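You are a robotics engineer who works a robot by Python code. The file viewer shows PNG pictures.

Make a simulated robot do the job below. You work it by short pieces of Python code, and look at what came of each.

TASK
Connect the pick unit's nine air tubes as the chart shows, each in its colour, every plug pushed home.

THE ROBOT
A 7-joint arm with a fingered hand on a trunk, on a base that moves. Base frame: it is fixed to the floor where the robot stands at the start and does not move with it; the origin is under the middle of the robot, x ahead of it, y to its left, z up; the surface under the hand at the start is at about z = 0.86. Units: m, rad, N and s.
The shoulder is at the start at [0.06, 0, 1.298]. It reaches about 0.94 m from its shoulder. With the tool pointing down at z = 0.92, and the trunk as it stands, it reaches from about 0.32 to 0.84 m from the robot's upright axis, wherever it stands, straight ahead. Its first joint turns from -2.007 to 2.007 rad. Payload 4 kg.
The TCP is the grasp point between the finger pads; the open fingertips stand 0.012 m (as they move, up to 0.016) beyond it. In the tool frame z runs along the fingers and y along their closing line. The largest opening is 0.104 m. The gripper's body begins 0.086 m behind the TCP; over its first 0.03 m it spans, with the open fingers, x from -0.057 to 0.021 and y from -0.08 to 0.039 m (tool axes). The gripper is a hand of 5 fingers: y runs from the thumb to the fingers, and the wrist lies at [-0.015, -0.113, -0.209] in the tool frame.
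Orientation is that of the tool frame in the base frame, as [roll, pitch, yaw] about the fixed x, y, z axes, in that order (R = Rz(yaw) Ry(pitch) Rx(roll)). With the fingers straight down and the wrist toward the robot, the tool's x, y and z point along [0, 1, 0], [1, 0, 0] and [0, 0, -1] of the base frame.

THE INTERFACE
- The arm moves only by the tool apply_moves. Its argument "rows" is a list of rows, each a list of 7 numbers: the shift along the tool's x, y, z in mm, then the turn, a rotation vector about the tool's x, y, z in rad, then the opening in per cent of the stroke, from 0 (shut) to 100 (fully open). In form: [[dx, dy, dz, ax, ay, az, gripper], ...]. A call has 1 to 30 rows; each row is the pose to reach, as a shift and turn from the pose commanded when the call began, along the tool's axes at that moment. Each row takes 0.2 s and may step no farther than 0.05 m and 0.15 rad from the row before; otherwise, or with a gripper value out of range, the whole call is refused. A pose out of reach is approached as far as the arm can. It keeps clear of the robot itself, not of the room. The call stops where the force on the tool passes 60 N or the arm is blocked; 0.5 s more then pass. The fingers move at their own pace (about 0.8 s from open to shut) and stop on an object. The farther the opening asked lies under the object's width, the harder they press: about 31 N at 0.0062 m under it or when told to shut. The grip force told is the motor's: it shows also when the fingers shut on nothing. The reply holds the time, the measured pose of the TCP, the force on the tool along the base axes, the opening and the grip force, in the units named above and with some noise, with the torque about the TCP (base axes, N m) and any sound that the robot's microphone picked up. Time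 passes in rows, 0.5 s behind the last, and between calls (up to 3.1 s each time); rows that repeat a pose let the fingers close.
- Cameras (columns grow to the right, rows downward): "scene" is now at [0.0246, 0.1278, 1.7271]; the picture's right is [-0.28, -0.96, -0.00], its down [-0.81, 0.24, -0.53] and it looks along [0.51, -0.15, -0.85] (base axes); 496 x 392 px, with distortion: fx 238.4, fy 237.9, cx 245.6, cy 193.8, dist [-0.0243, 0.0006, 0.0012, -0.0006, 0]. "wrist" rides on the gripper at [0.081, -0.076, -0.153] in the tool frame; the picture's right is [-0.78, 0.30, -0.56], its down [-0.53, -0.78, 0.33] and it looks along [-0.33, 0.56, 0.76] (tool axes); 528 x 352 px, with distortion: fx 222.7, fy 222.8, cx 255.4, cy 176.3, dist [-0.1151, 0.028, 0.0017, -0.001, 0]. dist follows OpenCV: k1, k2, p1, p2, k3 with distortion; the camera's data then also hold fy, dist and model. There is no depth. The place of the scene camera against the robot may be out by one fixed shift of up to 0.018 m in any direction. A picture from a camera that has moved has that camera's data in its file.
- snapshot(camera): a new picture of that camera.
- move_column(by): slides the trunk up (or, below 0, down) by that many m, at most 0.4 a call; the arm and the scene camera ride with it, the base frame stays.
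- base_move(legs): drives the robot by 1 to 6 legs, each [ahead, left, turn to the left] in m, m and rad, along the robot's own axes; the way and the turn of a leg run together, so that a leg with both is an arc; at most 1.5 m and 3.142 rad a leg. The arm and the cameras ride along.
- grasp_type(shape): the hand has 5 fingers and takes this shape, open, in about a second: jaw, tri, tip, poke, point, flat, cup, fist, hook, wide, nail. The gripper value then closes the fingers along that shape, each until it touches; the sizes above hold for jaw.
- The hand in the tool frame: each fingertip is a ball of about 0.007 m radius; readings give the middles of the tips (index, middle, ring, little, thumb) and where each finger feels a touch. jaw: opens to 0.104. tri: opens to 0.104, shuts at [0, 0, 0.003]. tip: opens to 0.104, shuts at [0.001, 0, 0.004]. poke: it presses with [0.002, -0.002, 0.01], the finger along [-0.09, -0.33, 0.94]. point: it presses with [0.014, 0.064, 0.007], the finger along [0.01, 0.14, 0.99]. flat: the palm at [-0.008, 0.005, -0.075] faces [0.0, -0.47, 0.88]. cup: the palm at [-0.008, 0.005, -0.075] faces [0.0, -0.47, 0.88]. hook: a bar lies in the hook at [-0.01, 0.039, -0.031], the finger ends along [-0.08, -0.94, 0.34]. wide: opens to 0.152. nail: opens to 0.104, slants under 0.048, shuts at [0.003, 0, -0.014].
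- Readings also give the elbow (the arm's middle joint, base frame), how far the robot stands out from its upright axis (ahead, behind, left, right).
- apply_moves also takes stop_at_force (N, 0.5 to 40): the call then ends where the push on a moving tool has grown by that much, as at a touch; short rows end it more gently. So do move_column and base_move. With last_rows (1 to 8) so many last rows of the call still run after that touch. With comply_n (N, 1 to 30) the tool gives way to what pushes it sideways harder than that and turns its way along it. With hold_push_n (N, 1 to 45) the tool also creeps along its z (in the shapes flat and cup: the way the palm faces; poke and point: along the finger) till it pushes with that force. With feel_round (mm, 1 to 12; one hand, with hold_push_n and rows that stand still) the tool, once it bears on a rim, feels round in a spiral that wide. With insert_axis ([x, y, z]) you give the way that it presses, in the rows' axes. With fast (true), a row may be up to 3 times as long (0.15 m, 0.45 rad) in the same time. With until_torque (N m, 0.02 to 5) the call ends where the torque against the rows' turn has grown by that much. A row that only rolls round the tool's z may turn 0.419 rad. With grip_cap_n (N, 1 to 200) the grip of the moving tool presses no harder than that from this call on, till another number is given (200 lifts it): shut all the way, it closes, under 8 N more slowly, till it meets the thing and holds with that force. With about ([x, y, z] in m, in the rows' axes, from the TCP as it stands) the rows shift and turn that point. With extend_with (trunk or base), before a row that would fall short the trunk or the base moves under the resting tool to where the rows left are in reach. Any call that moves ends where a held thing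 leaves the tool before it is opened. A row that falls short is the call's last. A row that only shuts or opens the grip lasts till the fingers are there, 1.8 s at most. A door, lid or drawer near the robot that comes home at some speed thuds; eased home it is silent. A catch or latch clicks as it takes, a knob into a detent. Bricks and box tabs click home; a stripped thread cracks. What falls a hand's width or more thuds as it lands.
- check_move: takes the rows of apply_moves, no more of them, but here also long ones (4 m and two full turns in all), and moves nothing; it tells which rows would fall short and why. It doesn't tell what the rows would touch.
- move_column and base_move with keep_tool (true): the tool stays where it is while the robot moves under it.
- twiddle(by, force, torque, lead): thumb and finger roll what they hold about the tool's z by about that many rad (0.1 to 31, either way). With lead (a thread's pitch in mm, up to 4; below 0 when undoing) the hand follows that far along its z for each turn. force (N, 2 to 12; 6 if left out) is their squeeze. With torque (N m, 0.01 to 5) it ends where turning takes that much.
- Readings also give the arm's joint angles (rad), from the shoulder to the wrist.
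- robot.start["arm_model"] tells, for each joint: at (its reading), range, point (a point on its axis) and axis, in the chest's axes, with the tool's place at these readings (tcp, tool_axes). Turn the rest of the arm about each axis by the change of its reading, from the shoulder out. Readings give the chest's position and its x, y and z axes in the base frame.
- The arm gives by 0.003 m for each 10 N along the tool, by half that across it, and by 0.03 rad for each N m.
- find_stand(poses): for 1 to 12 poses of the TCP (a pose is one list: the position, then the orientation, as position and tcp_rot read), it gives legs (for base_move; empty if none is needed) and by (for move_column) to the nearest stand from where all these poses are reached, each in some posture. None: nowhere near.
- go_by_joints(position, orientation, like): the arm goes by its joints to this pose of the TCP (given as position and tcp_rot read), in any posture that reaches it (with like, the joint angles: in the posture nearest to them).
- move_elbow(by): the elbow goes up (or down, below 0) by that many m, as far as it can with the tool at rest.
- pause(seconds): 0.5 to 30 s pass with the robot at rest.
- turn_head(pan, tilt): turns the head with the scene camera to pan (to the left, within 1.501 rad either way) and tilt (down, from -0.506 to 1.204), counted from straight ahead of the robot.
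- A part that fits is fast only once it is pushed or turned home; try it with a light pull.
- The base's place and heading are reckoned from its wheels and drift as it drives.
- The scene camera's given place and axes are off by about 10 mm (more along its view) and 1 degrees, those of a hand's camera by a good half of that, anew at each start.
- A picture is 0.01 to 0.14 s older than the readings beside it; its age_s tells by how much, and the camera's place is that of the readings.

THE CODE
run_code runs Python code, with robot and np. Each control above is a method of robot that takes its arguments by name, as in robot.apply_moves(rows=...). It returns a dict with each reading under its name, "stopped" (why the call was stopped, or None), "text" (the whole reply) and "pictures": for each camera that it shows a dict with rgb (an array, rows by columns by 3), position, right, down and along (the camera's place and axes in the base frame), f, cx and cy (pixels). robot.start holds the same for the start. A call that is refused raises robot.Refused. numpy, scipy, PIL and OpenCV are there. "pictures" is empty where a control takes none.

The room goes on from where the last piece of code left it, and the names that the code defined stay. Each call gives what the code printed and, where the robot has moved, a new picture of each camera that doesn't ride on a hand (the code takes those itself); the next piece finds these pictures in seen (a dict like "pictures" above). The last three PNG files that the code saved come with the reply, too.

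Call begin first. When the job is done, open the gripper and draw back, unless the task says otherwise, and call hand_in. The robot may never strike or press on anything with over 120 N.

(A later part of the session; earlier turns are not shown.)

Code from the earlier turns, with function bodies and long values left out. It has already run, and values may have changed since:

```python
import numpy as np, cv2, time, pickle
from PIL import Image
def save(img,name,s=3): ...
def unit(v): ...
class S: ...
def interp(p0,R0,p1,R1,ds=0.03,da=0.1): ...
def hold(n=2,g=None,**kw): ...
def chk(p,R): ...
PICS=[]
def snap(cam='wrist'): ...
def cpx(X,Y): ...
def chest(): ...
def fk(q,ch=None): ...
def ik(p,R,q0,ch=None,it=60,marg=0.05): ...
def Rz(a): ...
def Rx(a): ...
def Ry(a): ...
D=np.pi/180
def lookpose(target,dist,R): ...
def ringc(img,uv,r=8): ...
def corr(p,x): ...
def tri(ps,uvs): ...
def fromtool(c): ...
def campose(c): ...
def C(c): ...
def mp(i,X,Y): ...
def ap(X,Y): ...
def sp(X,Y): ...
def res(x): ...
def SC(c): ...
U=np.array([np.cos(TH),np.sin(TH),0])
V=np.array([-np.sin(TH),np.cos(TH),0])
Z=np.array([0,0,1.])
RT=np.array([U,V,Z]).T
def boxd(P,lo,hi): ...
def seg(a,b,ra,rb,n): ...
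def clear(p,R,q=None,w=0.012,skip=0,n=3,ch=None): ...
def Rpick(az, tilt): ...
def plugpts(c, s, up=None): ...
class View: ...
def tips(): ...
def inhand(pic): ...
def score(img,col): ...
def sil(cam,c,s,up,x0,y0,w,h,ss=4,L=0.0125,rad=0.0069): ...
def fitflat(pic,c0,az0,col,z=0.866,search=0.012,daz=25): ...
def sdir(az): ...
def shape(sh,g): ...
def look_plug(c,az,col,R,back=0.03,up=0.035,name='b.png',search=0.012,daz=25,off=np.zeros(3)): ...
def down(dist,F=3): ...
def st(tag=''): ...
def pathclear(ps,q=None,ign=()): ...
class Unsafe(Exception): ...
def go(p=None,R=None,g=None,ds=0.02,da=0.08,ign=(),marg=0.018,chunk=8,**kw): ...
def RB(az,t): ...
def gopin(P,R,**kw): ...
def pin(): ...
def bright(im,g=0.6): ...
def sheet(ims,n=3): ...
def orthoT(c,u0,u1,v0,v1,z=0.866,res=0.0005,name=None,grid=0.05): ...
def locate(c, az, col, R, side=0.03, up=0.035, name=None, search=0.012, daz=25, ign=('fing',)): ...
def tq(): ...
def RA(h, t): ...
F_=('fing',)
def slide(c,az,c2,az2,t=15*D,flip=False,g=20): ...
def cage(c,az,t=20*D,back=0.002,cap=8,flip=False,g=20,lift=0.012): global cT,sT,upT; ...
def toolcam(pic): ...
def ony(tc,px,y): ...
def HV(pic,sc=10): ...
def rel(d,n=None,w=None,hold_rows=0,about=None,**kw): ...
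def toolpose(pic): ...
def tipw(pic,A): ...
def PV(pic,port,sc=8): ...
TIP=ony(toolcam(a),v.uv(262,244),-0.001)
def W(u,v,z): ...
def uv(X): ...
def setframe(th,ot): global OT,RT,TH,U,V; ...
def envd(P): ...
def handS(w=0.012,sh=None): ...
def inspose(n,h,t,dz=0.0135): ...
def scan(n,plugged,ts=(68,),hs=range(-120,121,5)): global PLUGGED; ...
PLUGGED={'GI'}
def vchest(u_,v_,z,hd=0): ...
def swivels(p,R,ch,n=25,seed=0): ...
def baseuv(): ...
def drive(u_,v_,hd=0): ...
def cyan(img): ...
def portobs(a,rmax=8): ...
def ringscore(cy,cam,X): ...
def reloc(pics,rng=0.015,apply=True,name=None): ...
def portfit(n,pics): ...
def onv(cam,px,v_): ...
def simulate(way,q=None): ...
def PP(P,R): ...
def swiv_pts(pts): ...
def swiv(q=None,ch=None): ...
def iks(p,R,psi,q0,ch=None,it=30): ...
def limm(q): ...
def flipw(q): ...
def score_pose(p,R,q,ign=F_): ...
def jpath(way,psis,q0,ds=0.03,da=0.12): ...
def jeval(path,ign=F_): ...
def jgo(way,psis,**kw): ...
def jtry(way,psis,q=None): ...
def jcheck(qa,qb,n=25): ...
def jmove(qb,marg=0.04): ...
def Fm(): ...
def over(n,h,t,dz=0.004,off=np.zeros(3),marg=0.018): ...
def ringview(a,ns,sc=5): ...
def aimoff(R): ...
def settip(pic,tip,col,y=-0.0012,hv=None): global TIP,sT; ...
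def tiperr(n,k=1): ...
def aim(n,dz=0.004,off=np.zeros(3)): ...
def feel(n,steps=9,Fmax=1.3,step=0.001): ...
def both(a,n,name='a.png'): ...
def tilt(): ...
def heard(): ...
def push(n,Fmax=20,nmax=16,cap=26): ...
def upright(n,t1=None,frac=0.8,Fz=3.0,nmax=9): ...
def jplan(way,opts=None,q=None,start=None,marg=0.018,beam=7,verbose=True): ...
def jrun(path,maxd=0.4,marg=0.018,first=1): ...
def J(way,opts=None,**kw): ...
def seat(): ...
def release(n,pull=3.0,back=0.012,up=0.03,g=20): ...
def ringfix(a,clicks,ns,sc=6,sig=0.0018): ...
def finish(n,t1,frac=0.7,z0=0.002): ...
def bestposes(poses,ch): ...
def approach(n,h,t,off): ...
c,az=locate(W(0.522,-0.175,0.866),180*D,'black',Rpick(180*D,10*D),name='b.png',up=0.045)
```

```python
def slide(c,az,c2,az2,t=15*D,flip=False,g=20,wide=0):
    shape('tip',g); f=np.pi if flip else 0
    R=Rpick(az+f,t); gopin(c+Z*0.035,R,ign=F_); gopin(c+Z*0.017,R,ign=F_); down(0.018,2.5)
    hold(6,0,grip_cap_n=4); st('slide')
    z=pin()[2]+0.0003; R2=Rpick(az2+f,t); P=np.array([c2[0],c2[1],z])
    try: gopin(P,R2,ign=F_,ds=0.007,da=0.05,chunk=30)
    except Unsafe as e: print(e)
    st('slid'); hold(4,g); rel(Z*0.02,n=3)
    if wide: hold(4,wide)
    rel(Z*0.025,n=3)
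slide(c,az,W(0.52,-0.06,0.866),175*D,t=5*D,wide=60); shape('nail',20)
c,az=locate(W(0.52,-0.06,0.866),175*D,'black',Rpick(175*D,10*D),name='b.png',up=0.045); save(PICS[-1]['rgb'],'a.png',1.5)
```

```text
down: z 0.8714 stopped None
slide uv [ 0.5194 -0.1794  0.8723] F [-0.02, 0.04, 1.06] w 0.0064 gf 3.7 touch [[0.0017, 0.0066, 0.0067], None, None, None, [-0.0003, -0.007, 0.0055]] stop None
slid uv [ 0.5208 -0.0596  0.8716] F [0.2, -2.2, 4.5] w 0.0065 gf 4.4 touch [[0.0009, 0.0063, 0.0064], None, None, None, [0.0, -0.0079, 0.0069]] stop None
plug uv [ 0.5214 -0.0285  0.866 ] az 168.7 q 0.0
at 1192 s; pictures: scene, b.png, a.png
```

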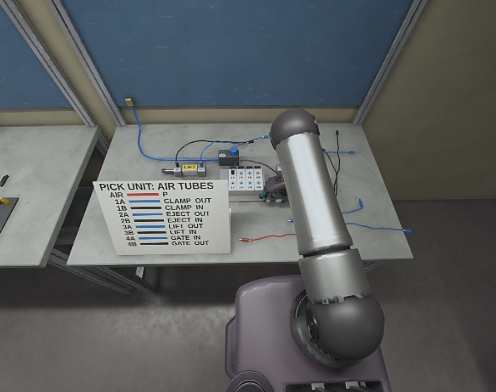

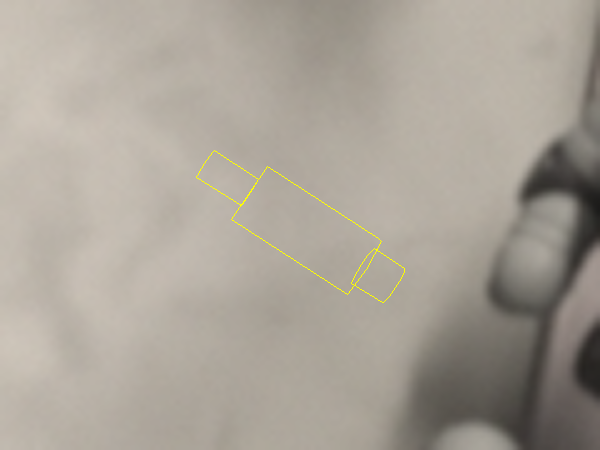

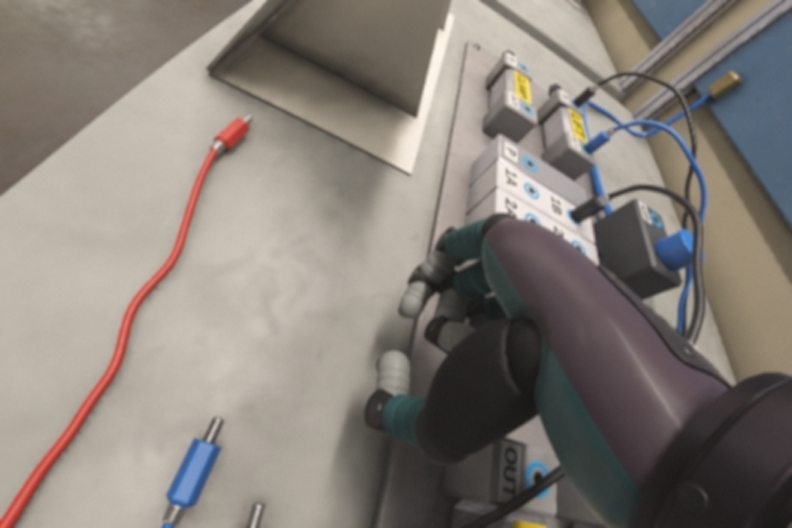

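```python
gopin(W(0.56,-0.12,0.97),Rpick(175*D,10*D),ign=F_); hold(2); a=snap(); save(a['rgb'],'a.png',1.5); orthoT(C(a),0.40,0.66,-0.3,0.0,res=0.0004,name='b.png',grid=0.02);
```

```text
at 1194 s; pictures: scene, a.png, b.png
```

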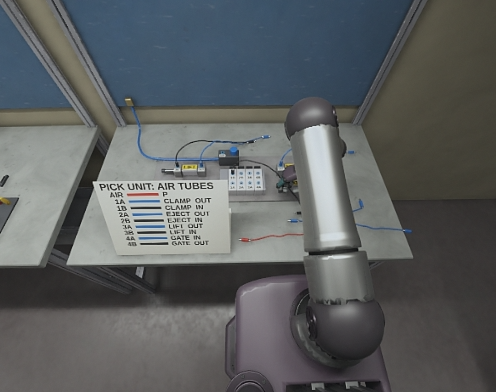

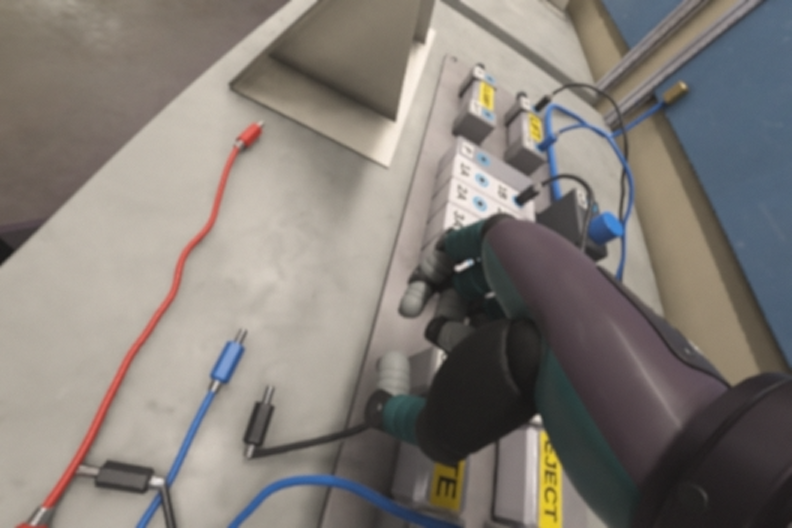

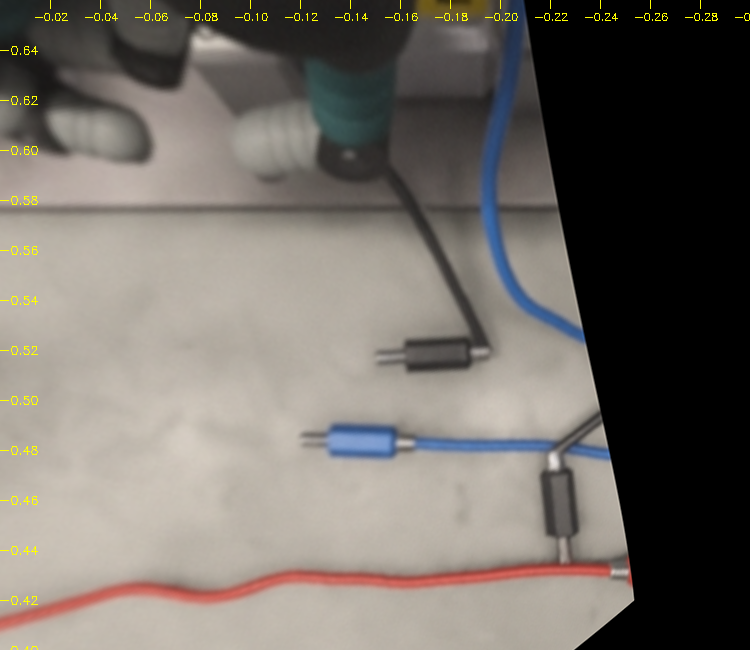

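```python
shape('tip',20); c=W(0.518,-0.175,0.866); az=92*D
gopin(W(0.52,-0.15,0.96),Rpick(130*D,5*D),ign=F_); gopin(W(0.518,-0.17,0.93),Rpick(az,0),ign=F_)
slide(c,az,W(0.527,-0.162,0.866),150*D,t=0,wide=0); shape('nail',20)
c,az=locate(W(0.527,-0.162,0.866),150*D,'black',Rpick(150*D,10*D),side=0.012,name='b.png',up=0.05); save(PICS[-1]['rgb'],'a.png',1.5)
```

```text
down: z 0.8723 stopped None
slide uv [ 0.5193 -0.1772  0.8722] F [0.71, -0.06, 2.9] w 0.0048 gf 3.8 touch [[0.0021, 0.0065, 0.0065], None, None, None, [0.0002, -0.0081, 0.0061]] stop None
slid uv [ 0.5255 -0.1621  0.873 ] F [0.2, -2.1, 4.4] w 0.0042 gf 3.8 touch [[0.0023, 0.0053, 0.0065], None, None, None, [0.0005, -0.0087, 0.0063]] stop None
plug uv [ 0.5203 -0.1706  0.866 ] az 107.1 q 0.43
at 1225 s; pictures: scene, b.png, a.png
```

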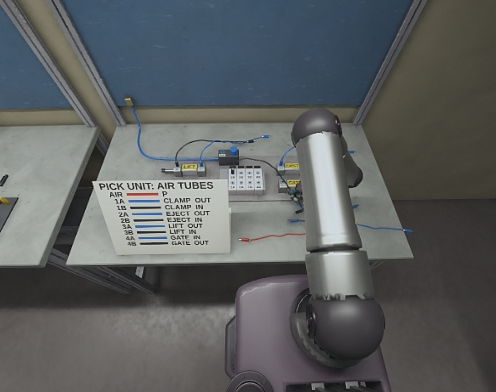

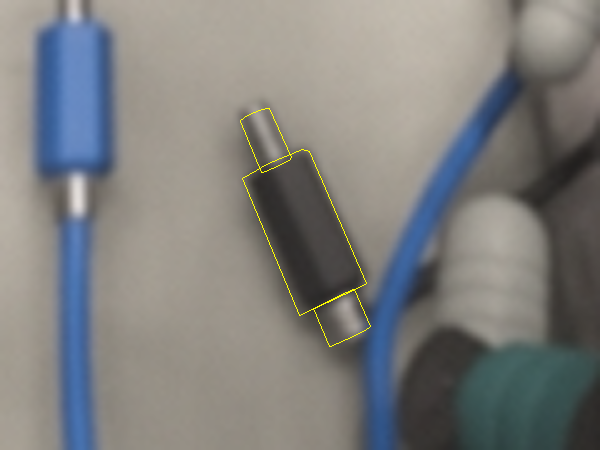

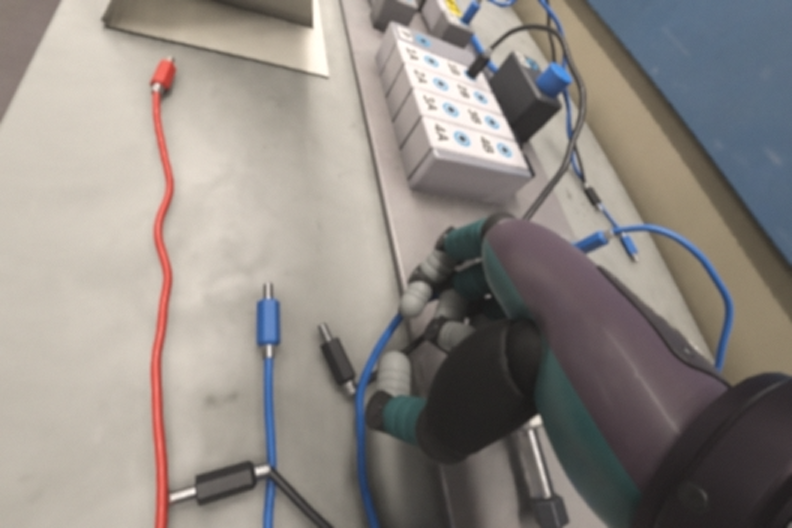

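```python
hold(5,70); gopin(pin()+Z*0.05-V*0.01,S.R,ign=F_); gopin(pin()+Z*0.06,S.R,ign=F_); hold(3,20)
J([PP(W(0.45,-0.08,1.02),Rpick(100*D,22*D))],[(0,20,40)]); hold(2); View(snap('scene'),W(0.6,-0.15,0.9),75,55,6).save('a.png')
c,az=locate(W(0.405,0.045,0.866),95*D,'red',Rpick(97*D,24*D),name='b.png',search=0.02); print(S.q,score_pose(S.p,S.R,S.q))
```

```text
plan psi [-37.   0.] clr (0.0918, 'self', '', 6) lim 0.37 q1 [ 0.35  0.82  0.    2.28 -1.02 -0.71  0.64]
plug uv [0.403 0.053 0.866] az 83.0 q 0.74
[ 0.098  1.314  0.091  2.215 -0.445 -1.038  0.279] (0.0492, 'self', '')
at 1239 s; pictures: scene, a.png, b.png
```

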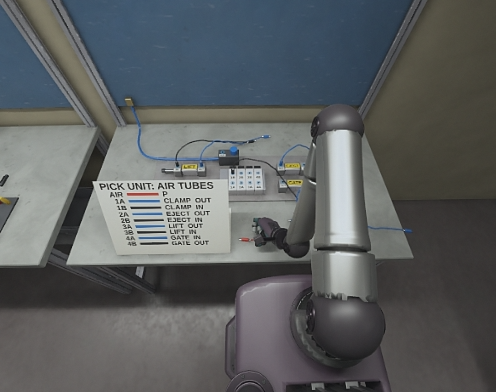

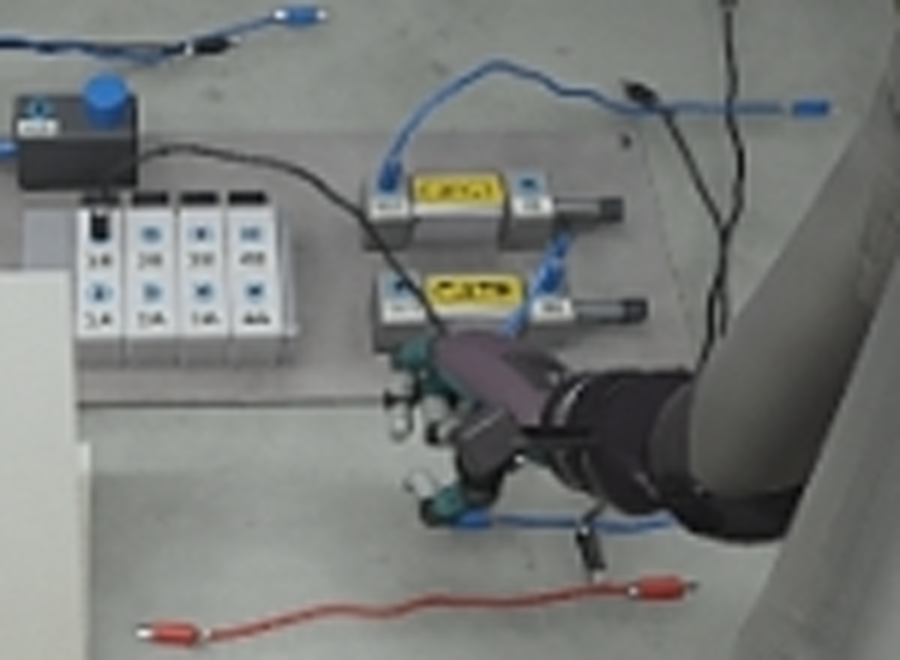

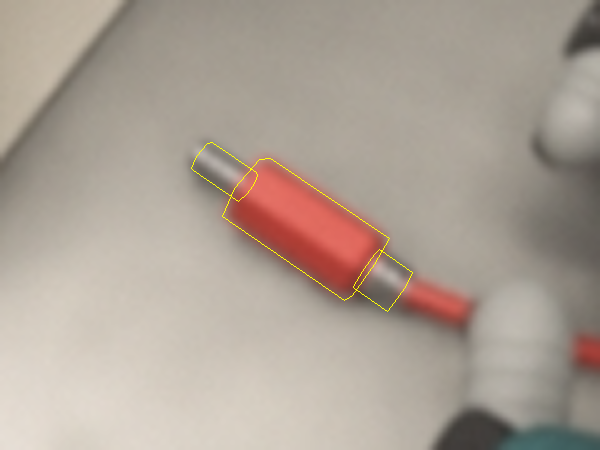

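```python
def hover(n,h,t,ns,way,opts=None,dz=0.06):
    J(way+[inspose(n,h,t,dz)],opts); hold(6,0,grip_cap_n=24); st(); print(clear(S.p,S.R,S.q,n=3),round(swiv()/D))
    a=snap(); both(a,n); Image.fromarray(ringview(a,ns,6)).save('c.png'); return a
cage(c,az,t=24*D,back=0.003); seat()
gopin(pin()+Z*0.04+U*0.01,S.R,ign=F_,ds=0.012)
ns=['2A','1A','P']
a=hover('P',22,76,ns,[PP(W(0.46,0.02,1.02),Rpick(110*D,25*D)),PP(W(0.54,0.04,1.06),Rpick(170*D,0*D)),PP(W(0.61,0.11,1.02),Rpick(205*D,-40*D))],[None,None,(0,20,40),(20,40)])
```

```text
down: z 0.8538 stopped [None, None, None, None, [-0.0025, -0.0208, -0.0064]]
  pin z 0.8685034126751726 [None, None, None, None, [-0.0017, -0.0208, -0.0077]]
shut uv [0.403  0.055  0.8532] F [0.12, -0.41, 3.13] w 0.0095 gf 5.2 touch [[0.0025, 0.0068, -0.0123], None, None, None, [0.0017, -0.0081, -0.0127]] stop None
up uv [0.4019 0.0561 0.8653] F [0.14, 0.02, -0.16] w 0.0095 gf 3.4 touch [[0.0025, 0.0059, -0.0127], None, None, None, [0.0024, -0.0078, -0.0114]] stop None
seated uv [0.402  0.0561 0.8653] F [-0.03, -0.1, -0.03] w 0.007 gf 6.4 touch [[0.0014, 0.0041, -0.0109], None, None, None, [0.0049, -0.0084, -0.0102]] stop None
plan psi [ 21. -25. -25.   0.  20.] clr (0.0361, 'chart', 'h10', 17) lim 0.36 q1 [ 0.11  1.38  0.3   1.61 -1.13 -1.05 -1.41]
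 uv [0.6452 0.141  0.9732] F [-0.29, -0.16, -0.21] w 0.0058 gf 10.9 touch [[0.004, 0.0045, -0.0088], None, None, None, [0.0037, -0.0084, -0.0098]] stop None
[(0.0386, 'plug1B', 'h14'), (0.0457, 'table', 'h58'), (0.051, 'manif', 'h3')] 18
at 1273 s; pictures: scene, a.png, c.png
```

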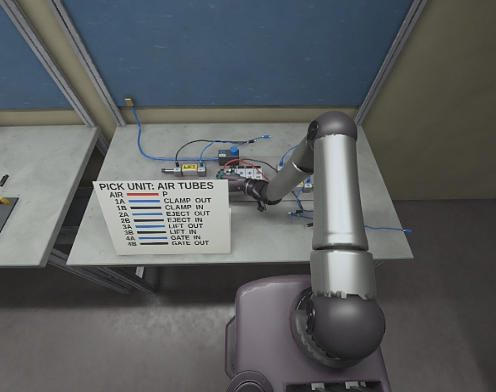

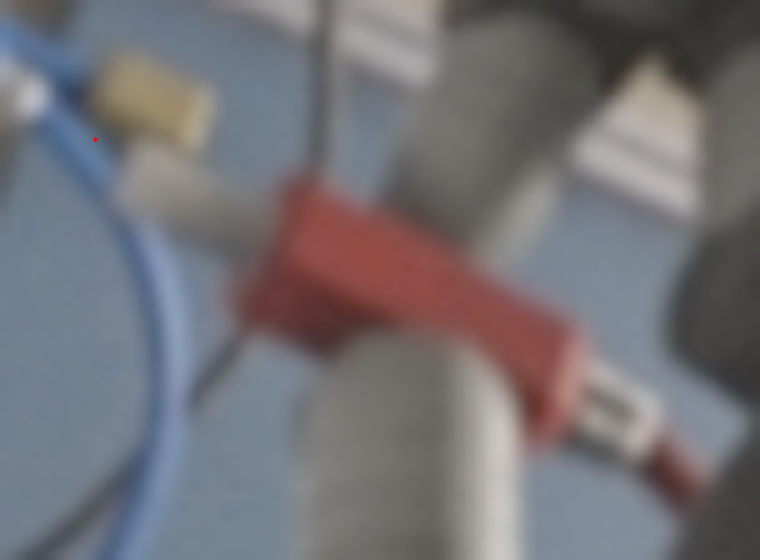

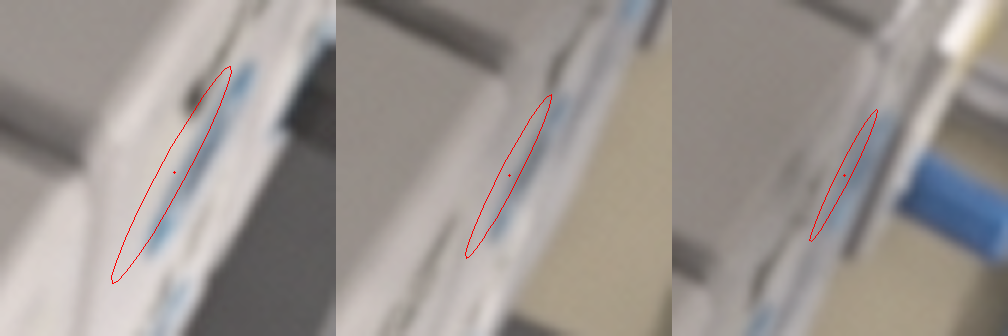

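```python
import inspect
names=[k for k,v in globals().items() if callable(v) and getattr(v,'__module__',None) in ('__main__',None,globals().get('__name__')) and not k.startswith('_')]
off=ringfix(a,{'2A':(200,160),'1A':(528,168),'P':(861,172)},ns); settip(a,(115,170),(648,445),y=-0.0006)
print(off,TIP)
a=approach('P',22,76,off)
```

```text
offset mm [-0.3  1.5  1.3] res [-0.1  0.2  0.2  0.  -0.4 -0.2 -0.3  0.8  0.7]
TIP [ 0.0275 -0.0006 -0.0028] theta 79.2 len 0.0482 axis z at x=3mm -0.0074
[-0.0006  0.0014  0.0013] [ 0.0275 -0.0006 -0.0028]
[(0.0222, 'table', 'h58'), (0.0276, 'manif', 'h2'), (0.0309, 'plug1B', 'h14')]
at 1275 s; pictures: scene, b.png
```

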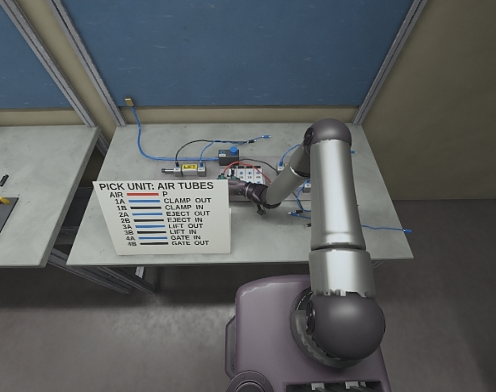

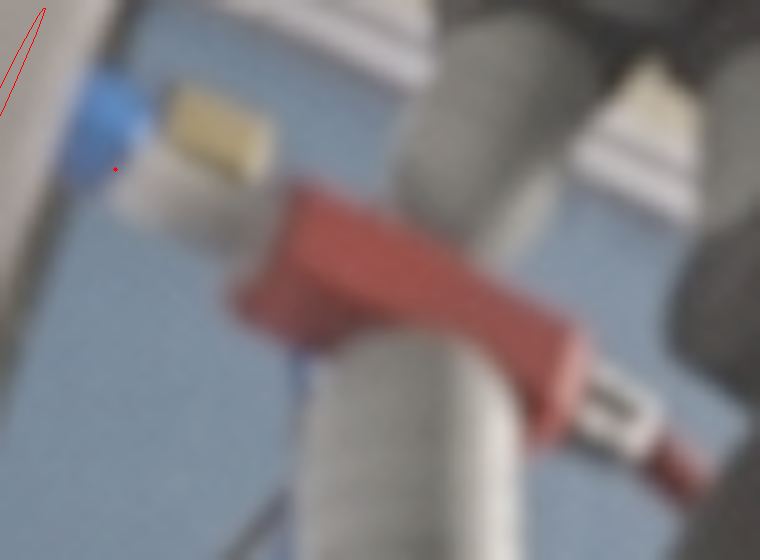

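```python
a=aim('P',dz=0.005,off=off*[1,1,0]); a=feel('P',steps=10); both(a,'P')
```

```text
aim err [-1.   0.1 -0.1] F0 [ 0.1  -0.05 -0.36]
  feel cmd 4.0 [-1.5  1.6  3.4] F [-0.1  0.3 -0.1] gf 11.1 w 0.0058
  feel cmd 3.0 [-0.7  2.8  3.3] F [-0.2  0.4 -0.2] gf 10.8 w 0.0058
  feel cmd 2.0 [-0.7  2.8  3.4] F [ 0.1 -0.3 -0.2] gf 10.7 w 0.0058
  feel cmd 1.0 [-0.7  2.8  3.3] F [-0.4 -0.2 -0.1] gf 10.7 w 0.0058
  feel cmd 0.0 [-1.2  3.4  0.7] F [ 0.1 -0.2  0.2] gf 10.4 w 0.0058
  feel cmd -1.0 [-1.4  3.1  0.2] F [ 0.3 -0.1  2.7] gf 23.8 w 0.0049
at 1284 s; pictures: scene, a.png
```

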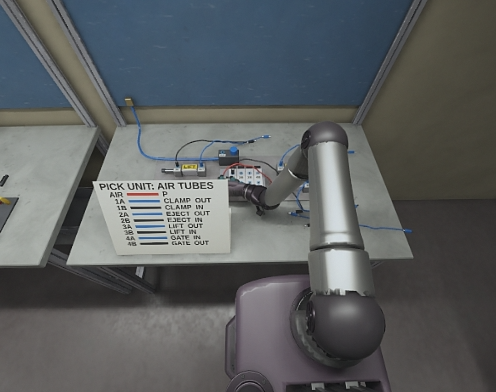

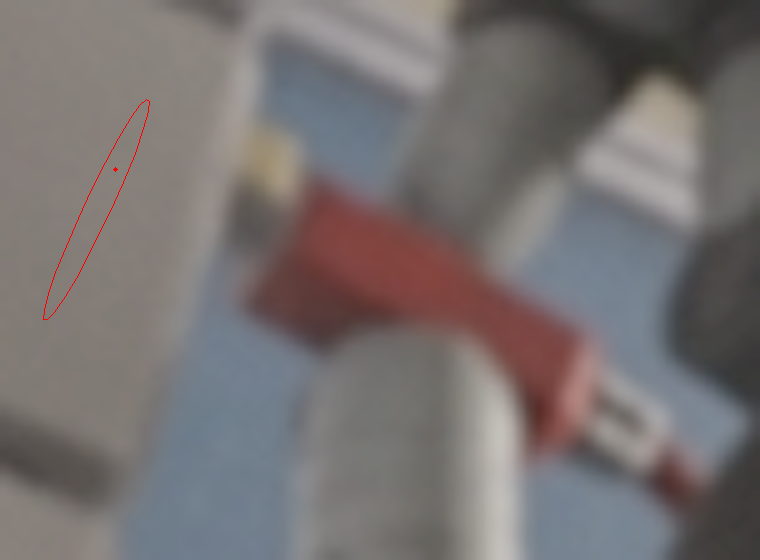

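```python
import dis,io,contextlib
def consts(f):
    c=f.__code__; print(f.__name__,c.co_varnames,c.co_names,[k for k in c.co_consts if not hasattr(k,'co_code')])
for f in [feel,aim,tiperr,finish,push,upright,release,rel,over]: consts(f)
rel(Z*0.006); hold(3); print(tiperr('P')); a=snap(); both(a,'P')
```

```text
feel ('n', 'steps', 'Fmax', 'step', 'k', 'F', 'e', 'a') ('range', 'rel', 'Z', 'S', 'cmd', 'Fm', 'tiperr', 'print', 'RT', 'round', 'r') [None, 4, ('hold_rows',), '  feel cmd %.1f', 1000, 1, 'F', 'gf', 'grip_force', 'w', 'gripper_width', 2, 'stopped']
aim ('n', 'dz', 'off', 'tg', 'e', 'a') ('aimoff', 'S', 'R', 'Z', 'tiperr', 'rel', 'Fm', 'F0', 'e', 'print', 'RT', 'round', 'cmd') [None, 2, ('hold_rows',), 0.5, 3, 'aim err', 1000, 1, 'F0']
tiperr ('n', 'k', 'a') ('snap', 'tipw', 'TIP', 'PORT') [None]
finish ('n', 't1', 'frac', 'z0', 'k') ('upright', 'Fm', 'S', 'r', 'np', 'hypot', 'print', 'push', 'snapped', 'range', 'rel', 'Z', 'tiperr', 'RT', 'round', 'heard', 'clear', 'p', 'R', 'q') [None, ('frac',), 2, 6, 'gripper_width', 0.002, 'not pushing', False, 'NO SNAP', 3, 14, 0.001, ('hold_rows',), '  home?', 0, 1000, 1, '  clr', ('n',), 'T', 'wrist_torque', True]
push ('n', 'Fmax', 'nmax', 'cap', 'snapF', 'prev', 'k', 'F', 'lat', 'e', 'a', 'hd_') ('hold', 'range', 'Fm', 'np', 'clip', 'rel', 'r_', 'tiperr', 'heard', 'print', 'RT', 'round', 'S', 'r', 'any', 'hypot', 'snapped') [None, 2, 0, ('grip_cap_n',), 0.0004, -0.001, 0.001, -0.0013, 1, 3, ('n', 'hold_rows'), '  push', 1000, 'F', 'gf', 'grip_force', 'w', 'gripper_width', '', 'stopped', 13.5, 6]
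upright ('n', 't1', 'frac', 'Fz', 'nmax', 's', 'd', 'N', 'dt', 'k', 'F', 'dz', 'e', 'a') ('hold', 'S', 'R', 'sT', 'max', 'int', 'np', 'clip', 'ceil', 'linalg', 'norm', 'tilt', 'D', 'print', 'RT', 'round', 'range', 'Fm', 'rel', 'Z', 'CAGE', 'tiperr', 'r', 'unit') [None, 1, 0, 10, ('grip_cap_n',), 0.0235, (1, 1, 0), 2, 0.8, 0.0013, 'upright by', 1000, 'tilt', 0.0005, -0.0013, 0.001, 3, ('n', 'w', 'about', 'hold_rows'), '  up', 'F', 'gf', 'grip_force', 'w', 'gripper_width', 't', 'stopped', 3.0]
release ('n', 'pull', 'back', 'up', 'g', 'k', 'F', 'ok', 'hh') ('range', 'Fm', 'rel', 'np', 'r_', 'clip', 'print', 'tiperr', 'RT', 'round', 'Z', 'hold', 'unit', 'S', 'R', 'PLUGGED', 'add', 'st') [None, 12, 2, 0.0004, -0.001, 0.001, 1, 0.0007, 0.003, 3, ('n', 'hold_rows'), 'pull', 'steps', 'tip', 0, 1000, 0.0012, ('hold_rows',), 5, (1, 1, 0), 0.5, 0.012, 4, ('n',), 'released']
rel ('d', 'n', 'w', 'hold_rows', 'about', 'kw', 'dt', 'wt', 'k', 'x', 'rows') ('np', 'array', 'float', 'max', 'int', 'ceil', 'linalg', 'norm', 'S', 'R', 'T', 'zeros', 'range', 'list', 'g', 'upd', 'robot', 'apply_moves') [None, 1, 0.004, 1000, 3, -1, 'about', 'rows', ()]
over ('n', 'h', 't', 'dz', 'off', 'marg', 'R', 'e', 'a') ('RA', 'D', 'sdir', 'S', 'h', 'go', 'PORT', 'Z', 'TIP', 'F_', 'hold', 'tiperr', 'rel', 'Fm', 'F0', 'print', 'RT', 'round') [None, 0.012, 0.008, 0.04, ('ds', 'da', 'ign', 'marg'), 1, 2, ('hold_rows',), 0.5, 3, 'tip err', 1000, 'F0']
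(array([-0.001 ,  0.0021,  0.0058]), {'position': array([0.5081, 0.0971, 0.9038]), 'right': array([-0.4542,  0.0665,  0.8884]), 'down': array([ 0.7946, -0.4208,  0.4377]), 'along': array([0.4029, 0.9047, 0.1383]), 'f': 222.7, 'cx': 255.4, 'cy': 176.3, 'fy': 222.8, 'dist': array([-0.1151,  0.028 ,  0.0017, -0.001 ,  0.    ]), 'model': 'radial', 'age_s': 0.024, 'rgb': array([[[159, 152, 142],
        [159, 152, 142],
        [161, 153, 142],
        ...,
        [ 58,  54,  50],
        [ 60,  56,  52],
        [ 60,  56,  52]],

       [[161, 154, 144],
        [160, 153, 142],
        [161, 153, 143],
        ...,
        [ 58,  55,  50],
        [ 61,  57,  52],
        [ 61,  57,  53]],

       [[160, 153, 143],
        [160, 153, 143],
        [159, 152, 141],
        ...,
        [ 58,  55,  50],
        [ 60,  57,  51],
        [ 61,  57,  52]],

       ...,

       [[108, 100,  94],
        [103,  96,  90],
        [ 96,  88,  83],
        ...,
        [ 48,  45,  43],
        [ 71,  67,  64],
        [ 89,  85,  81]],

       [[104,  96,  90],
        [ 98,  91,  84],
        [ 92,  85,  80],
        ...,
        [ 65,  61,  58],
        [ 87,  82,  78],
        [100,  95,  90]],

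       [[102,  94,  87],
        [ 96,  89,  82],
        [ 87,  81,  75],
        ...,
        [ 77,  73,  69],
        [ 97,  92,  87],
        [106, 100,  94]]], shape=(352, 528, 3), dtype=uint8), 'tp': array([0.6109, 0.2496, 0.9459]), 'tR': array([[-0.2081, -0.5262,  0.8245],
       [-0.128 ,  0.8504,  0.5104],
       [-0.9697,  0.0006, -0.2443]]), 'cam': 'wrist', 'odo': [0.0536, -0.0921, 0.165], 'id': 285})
at 1286 s; pictures: scene, a.png
```

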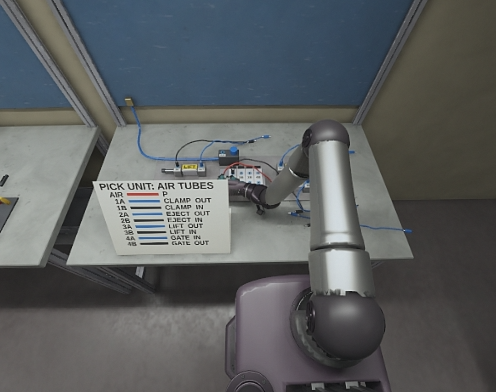

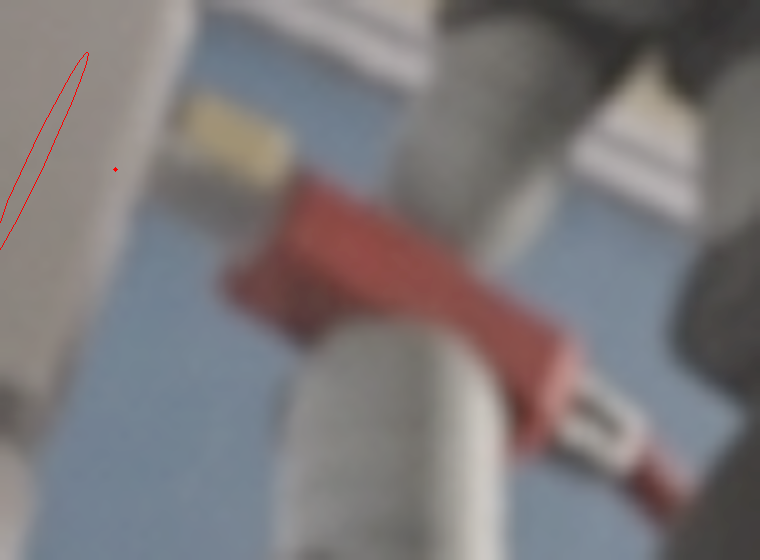

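```python
rel(Z*0.012); hold(4); e,a=tiperr('P'); print((RT@e*1000).round(1) if 'RT' in globals() else e); both(a,'P'); Image.fromarray(ringview(a,ns,6)).save('c.png')
print(RT, S.r['gripper_width'],S.r['grip_force'])
```

```text
[-0.9  2.3 17.1]
[[ 0.9852 -0.1715  0.    ]
 [ 0.1715  0.9852  0.    ]
 [ 0.      0.      1.    ]] 0.0046 11.0
at 1288 s; pictures: scene, a.png, c.png
```

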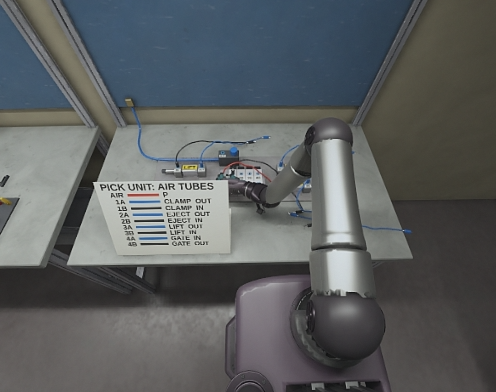

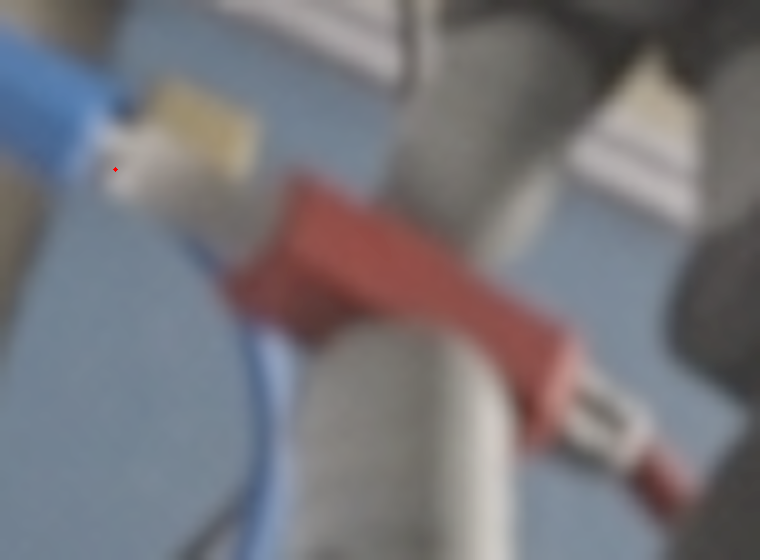

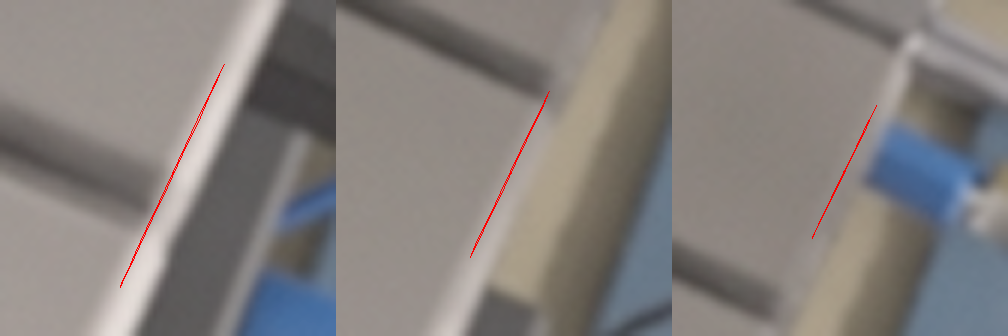

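```python
settip(a,(114,162),(632,455),y=-0.0006)
def feel2(n,off,steps=12,Fmax=1.3,step=0.001,gain=0.5):
    o=np.array([off[0],off[1],0.])
    e,a=tiperr(n)
    for k in range(steps):
        lat=-(e-o)*[1,1,0]*gain; lat=np.clip(lat,-0.0007,0.0007)
        rel(lat-Z*step,hold_rows=4); S.cmd-=step
        F=Fm(); e,a=tiperr(n)
        print('  feel cmd %.1f'%(S.cmd*1000),(RT.T@(e-o)*1000).round(1),'F',np.round(F,1),'gf',S.r['grip_force'],'w',S.r['gripper_width'])
        if F[2]>Fmax or S.r['stopped']: break
    return a
print(RT@U, RT.T@U)
```

```text
TIP [ 0.0282 -0.0006 -0.0038] theta 84.2 len 0.0493 axis z at x=3mm -0.0064
[0.9412 0.3379 0.    ] [ 1. -0.  0.]
at 1288 s; pictures: none, as the robot has not moved
```

```python
a=approach('P',22,76.5,off); a=aim('P',dz=0.005,off=off*[1,1,0]); a=feel2('P',off,steps=10); both(a,'P')
```

```text
[(0.0226, 'table', 'h58'), (0.0284, 'manif', 'h2'), (0.03, 'plug1B', 'h14')]
aim err [-0.8 -0.8 -0.8] F0 [-0.26  0.16 -0.51]
  feel cmd 4.0 [-0.2 -0.2  3.5] F [-0.2 -0.  -0.2] gf 10.4 w 0.0046
  feel cmd 3.0 [-0.9 -0.8  3.7] F [-0.   0.2  0. ] gf 10.5 w 0.0046
  feel cmd 2.0 [-0.2  0.2  1.4] F [-0.1  0.  -0.3] gf 10.7 w 0.0046
  feel cmd 1.0 [ 0.6 -1.1  0.7] F [-0.1  0.4 -0.6] gf 10.6 w 0.0046
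  feel cmd 0.0 [0.5 0.4 0.1] F [ 0.4 -0.5  0.4] gf 10.6 w 0.0046
  feel cmd -1.0 [-0.5  0.3 -1.4] F [ 1.4 -1.2  1.9] gf 23.9 w 0.0046
at 1298 s; pictures: scene, b.png, a.png
```

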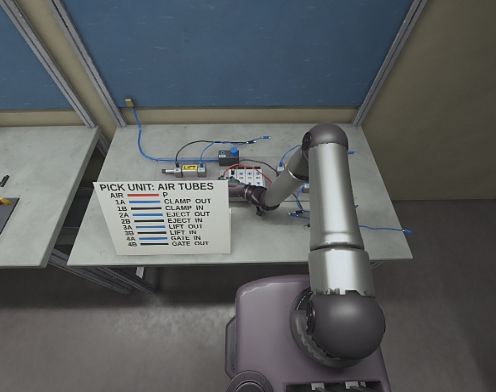

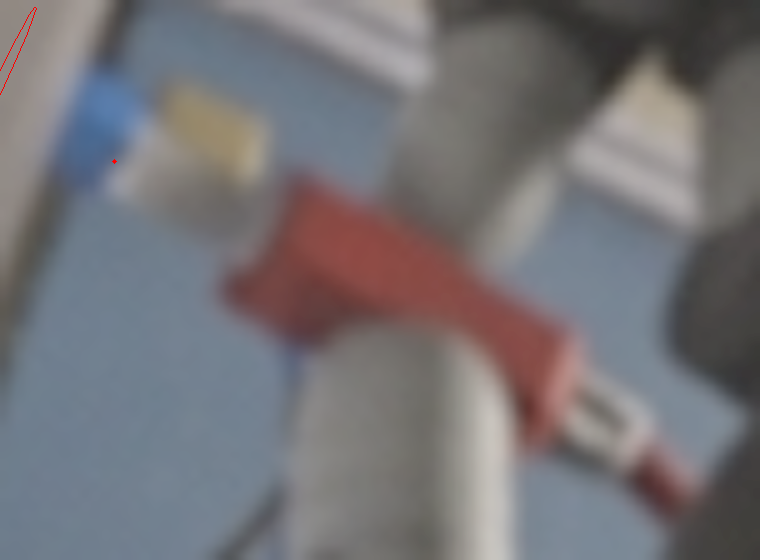

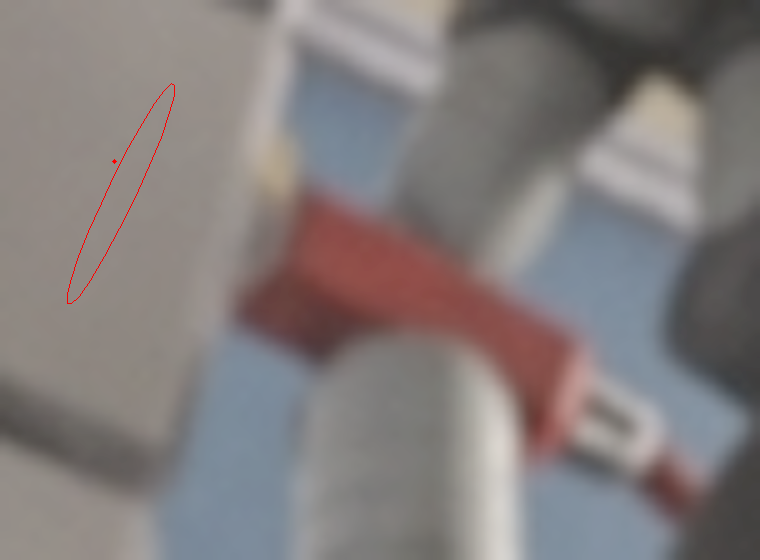

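```python
ok=finish('P',73); a=snap(); both(a,'P'); print(ok)
```

```text
upright by [-2.2 -0.6  0. ] tilt 76.4
  up [-2.5  1.7 -2.1] F [ 1.2 -0.9  1.3] gf 10.0 w 0.0052 t 74.7
  up [-2.9  0.4 -2.3] F [ 1.9 -1.4 -0.1] gf 8.9 w 0.0048 t 73.1
  push [-2.9  0.7 -3. ] F [ 2.  -2.3  2.1] gf 30.2 w 0.0033 
  push [-2.6  0.4 -3.3] F [ 1.1 -0.1  3.4] gf 31.3 w 0.0035 
  push [-2.2  0.4 -4.2] F [ 0.8 -0.4  5.1] gf 31.0 w 0.0035 
  push [-2.2 -0.1 -5.9] F [ 0.5 -0.8  5.4] gf 31.3 w 0.0035 
  push [-1.9  0.1 -6.5] F [-1.   0.2  7.8] gf 31.0 w 0.0035 
  push [-1.8 -0.  -6.5] F [-0.5  0.7  8.2] gf 31.1 w 0.0035 
  push [-2.6  1.1 -7.6] F [-0.7 -0.6 10.7] gf 31.5 w 0.0035 
  push [-1.5  0.5 -7.9] F [-0.9 -0.2 12. ] gf 31.0 w 0.0033 
  push [-3.   0.  -9.4] F [ 0.   0.1 14.3] gf 30.9 w 0.0033 
  push [ -3.2   0.1 -11.3] F [-1.   0.2 12.2] gf 30.6 w 0.0033 
  push [ -2.4   1.1 -12.2] F [-1.1 -1.1 12.3] gf 31.1 w 0.0035 ['heard: snap']
  push [ -2.9   0.4 -13.3] F [-0.1 -0.2 15.3] gf 31.1 w 0.0035 
  clr [(0.0065, 'manif', 'h2'), (0.008, 'table', 'h58')] T [-0.1, 0.04, 0.03]
True
at 1313 s; pictures: scene, a.png
```

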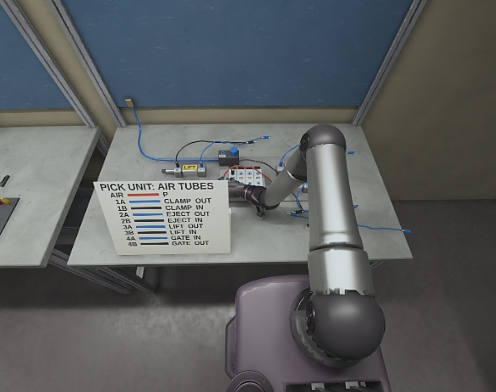

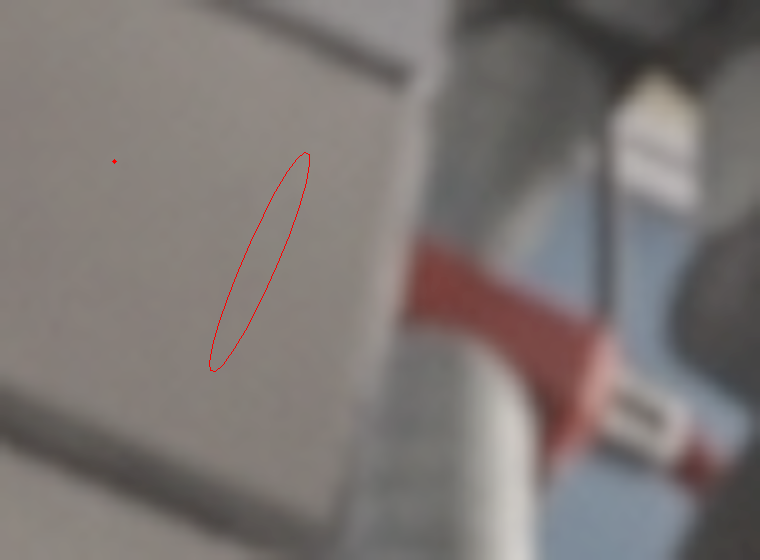

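```python
release('P'); print(PLUGGED); print(uv(S.p), clear(S.p,S.R,S.q,n=3))
a=snap(); save(a['rgb'],'a.png') if False else Image.fromarray(a['rgb']).resize((1056,704)).save('a.png')
```

```text
pull [-1.35 -1.63 -4.81] steps 5 tip [ -2.    0.9 -11.5]
released uv [0.6313 0.1385 0.9604] F [0.9, 0.7, 0.0] w 0.0217 gf 0.0 touch None stop None
{'P', 'LI', 'LO', 'GI', '1B', 'EO'}
[0.6313 0.1385 0.9604] [(0.0143, 'plugP', 'h11'), (0.0391, 'manif', 'h3'), (0.0427, 'table', 'h58')]
at 1323 s; pictures: scene, a.png
```

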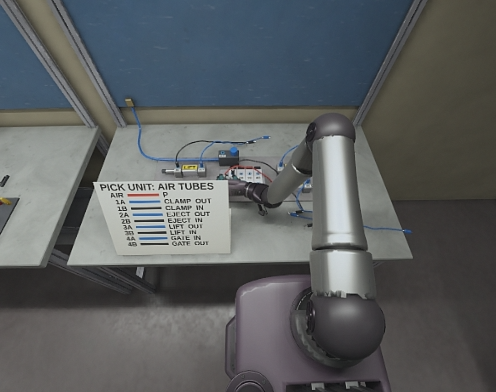

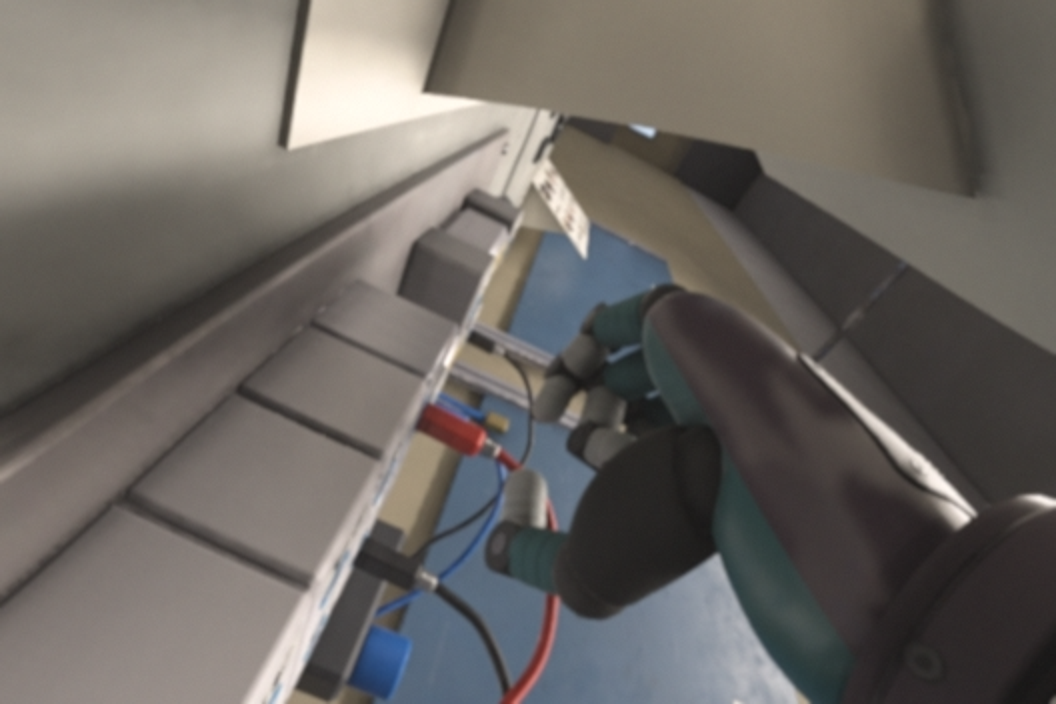

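```python
hh=unit(S.R[:,2]*[1,1,0])
go(S.p-hh*0.03+Z*0.03,S.R,ds=0.008,ign=F_,marg=0.008); st(); print(clear(S.p,S.R,S.q,n=3))
```

```text
 uv [0.604  0.1276 0.9891] F [0.4, -0.4, -0.2] w 0.0217 gf 0.0 touch None stop None
[(0.041, 'chart', 'h43'), (0.0511, 'gusset', 'h8'), (0.0541, 'plugP', 'h11')]
at 1325 s; pictures: scene
```

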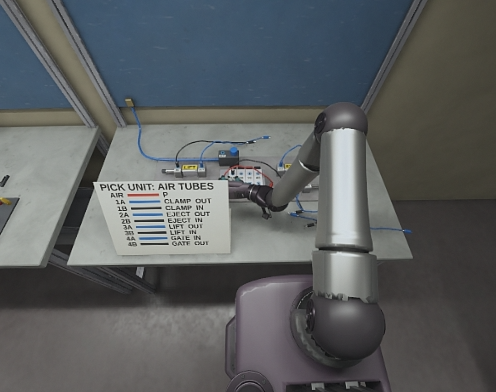

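```python
import sys; print(sys.version)
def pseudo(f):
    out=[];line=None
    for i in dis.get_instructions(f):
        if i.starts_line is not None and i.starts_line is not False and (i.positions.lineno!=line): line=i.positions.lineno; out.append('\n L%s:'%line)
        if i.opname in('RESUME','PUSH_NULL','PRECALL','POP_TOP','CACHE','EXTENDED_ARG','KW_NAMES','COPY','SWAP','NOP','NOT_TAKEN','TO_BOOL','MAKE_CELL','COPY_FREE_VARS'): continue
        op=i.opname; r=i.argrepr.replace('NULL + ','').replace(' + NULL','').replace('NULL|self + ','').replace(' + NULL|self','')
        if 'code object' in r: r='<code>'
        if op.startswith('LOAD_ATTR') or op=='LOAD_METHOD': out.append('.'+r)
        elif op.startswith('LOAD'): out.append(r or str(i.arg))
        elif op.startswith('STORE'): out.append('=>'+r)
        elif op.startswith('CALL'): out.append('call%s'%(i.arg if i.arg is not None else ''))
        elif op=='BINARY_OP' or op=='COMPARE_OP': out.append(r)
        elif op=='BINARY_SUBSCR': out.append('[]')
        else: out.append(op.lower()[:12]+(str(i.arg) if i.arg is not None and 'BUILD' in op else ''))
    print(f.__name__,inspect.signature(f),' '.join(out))
for f in [J,jplan,lookpose,Rpick,RA,RB,PP]: pseudo(f)
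```

```text
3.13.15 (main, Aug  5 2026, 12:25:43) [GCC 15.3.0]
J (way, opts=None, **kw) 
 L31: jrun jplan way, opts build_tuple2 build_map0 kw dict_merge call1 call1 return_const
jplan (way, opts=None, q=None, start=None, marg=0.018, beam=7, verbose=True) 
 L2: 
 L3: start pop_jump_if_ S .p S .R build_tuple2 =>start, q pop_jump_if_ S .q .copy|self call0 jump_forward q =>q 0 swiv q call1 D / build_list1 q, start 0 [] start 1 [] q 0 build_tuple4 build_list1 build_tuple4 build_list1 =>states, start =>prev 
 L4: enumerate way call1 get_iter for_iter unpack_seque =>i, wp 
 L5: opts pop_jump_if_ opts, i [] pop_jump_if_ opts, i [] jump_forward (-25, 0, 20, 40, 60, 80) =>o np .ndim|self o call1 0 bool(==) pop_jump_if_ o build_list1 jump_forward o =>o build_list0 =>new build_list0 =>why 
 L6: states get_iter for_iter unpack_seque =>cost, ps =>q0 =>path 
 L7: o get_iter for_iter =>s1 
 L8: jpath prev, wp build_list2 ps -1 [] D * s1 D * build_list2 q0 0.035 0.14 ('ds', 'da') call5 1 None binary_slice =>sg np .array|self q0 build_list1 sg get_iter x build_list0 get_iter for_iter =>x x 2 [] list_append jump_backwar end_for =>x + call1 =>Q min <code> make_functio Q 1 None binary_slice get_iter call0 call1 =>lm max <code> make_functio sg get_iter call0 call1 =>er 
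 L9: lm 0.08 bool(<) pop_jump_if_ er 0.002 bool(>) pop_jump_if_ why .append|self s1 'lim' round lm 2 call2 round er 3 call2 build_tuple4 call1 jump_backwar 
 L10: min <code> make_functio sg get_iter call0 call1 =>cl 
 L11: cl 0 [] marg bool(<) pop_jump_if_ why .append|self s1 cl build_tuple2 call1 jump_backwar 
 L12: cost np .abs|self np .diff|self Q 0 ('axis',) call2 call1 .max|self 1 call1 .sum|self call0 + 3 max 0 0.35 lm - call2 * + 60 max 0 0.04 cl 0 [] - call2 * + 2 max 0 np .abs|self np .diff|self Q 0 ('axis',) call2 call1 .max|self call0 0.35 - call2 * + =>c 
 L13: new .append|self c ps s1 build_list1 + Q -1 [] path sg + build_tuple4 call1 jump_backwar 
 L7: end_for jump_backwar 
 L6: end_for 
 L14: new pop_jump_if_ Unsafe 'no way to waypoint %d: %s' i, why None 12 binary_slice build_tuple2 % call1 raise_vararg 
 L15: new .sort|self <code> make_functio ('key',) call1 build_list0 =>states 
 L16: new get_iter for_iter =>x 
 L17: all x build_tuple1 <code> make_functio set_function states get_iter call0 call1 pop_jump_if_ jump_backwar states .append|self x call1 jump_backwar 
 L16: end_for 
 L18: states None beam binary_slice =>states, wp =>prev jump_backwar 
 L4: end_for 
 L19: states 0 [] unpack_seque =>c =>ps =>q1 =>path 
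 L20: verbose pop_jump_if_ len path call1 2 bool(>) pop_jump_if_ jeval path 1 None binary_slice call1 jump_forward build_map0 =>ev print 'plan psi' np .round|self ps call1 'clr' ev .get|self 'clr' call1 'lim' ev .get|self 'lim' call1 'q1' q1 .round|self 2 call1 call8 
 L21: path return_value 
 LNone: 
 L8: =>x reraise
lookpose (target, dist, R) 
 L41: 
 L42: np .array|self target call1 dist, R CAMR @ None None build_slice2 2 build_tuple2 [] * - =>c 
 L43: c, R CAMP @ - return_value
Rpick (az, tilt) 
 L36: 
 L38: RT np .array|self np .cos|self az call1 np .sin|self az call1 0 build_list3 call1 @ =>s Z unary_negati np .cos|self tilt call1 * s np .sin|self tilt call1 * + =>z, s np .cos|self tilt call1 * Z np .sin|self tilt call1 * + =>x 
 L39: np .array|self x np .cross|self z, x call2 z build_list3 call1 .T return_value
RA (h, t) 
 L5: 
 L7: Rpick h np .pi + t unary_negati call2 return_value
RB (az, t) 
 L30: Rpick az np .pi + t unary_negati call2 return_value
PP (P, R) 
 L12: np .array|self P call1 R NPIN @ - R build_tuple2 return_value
at 1325 s; pictures: none, as the robot has not moved
```

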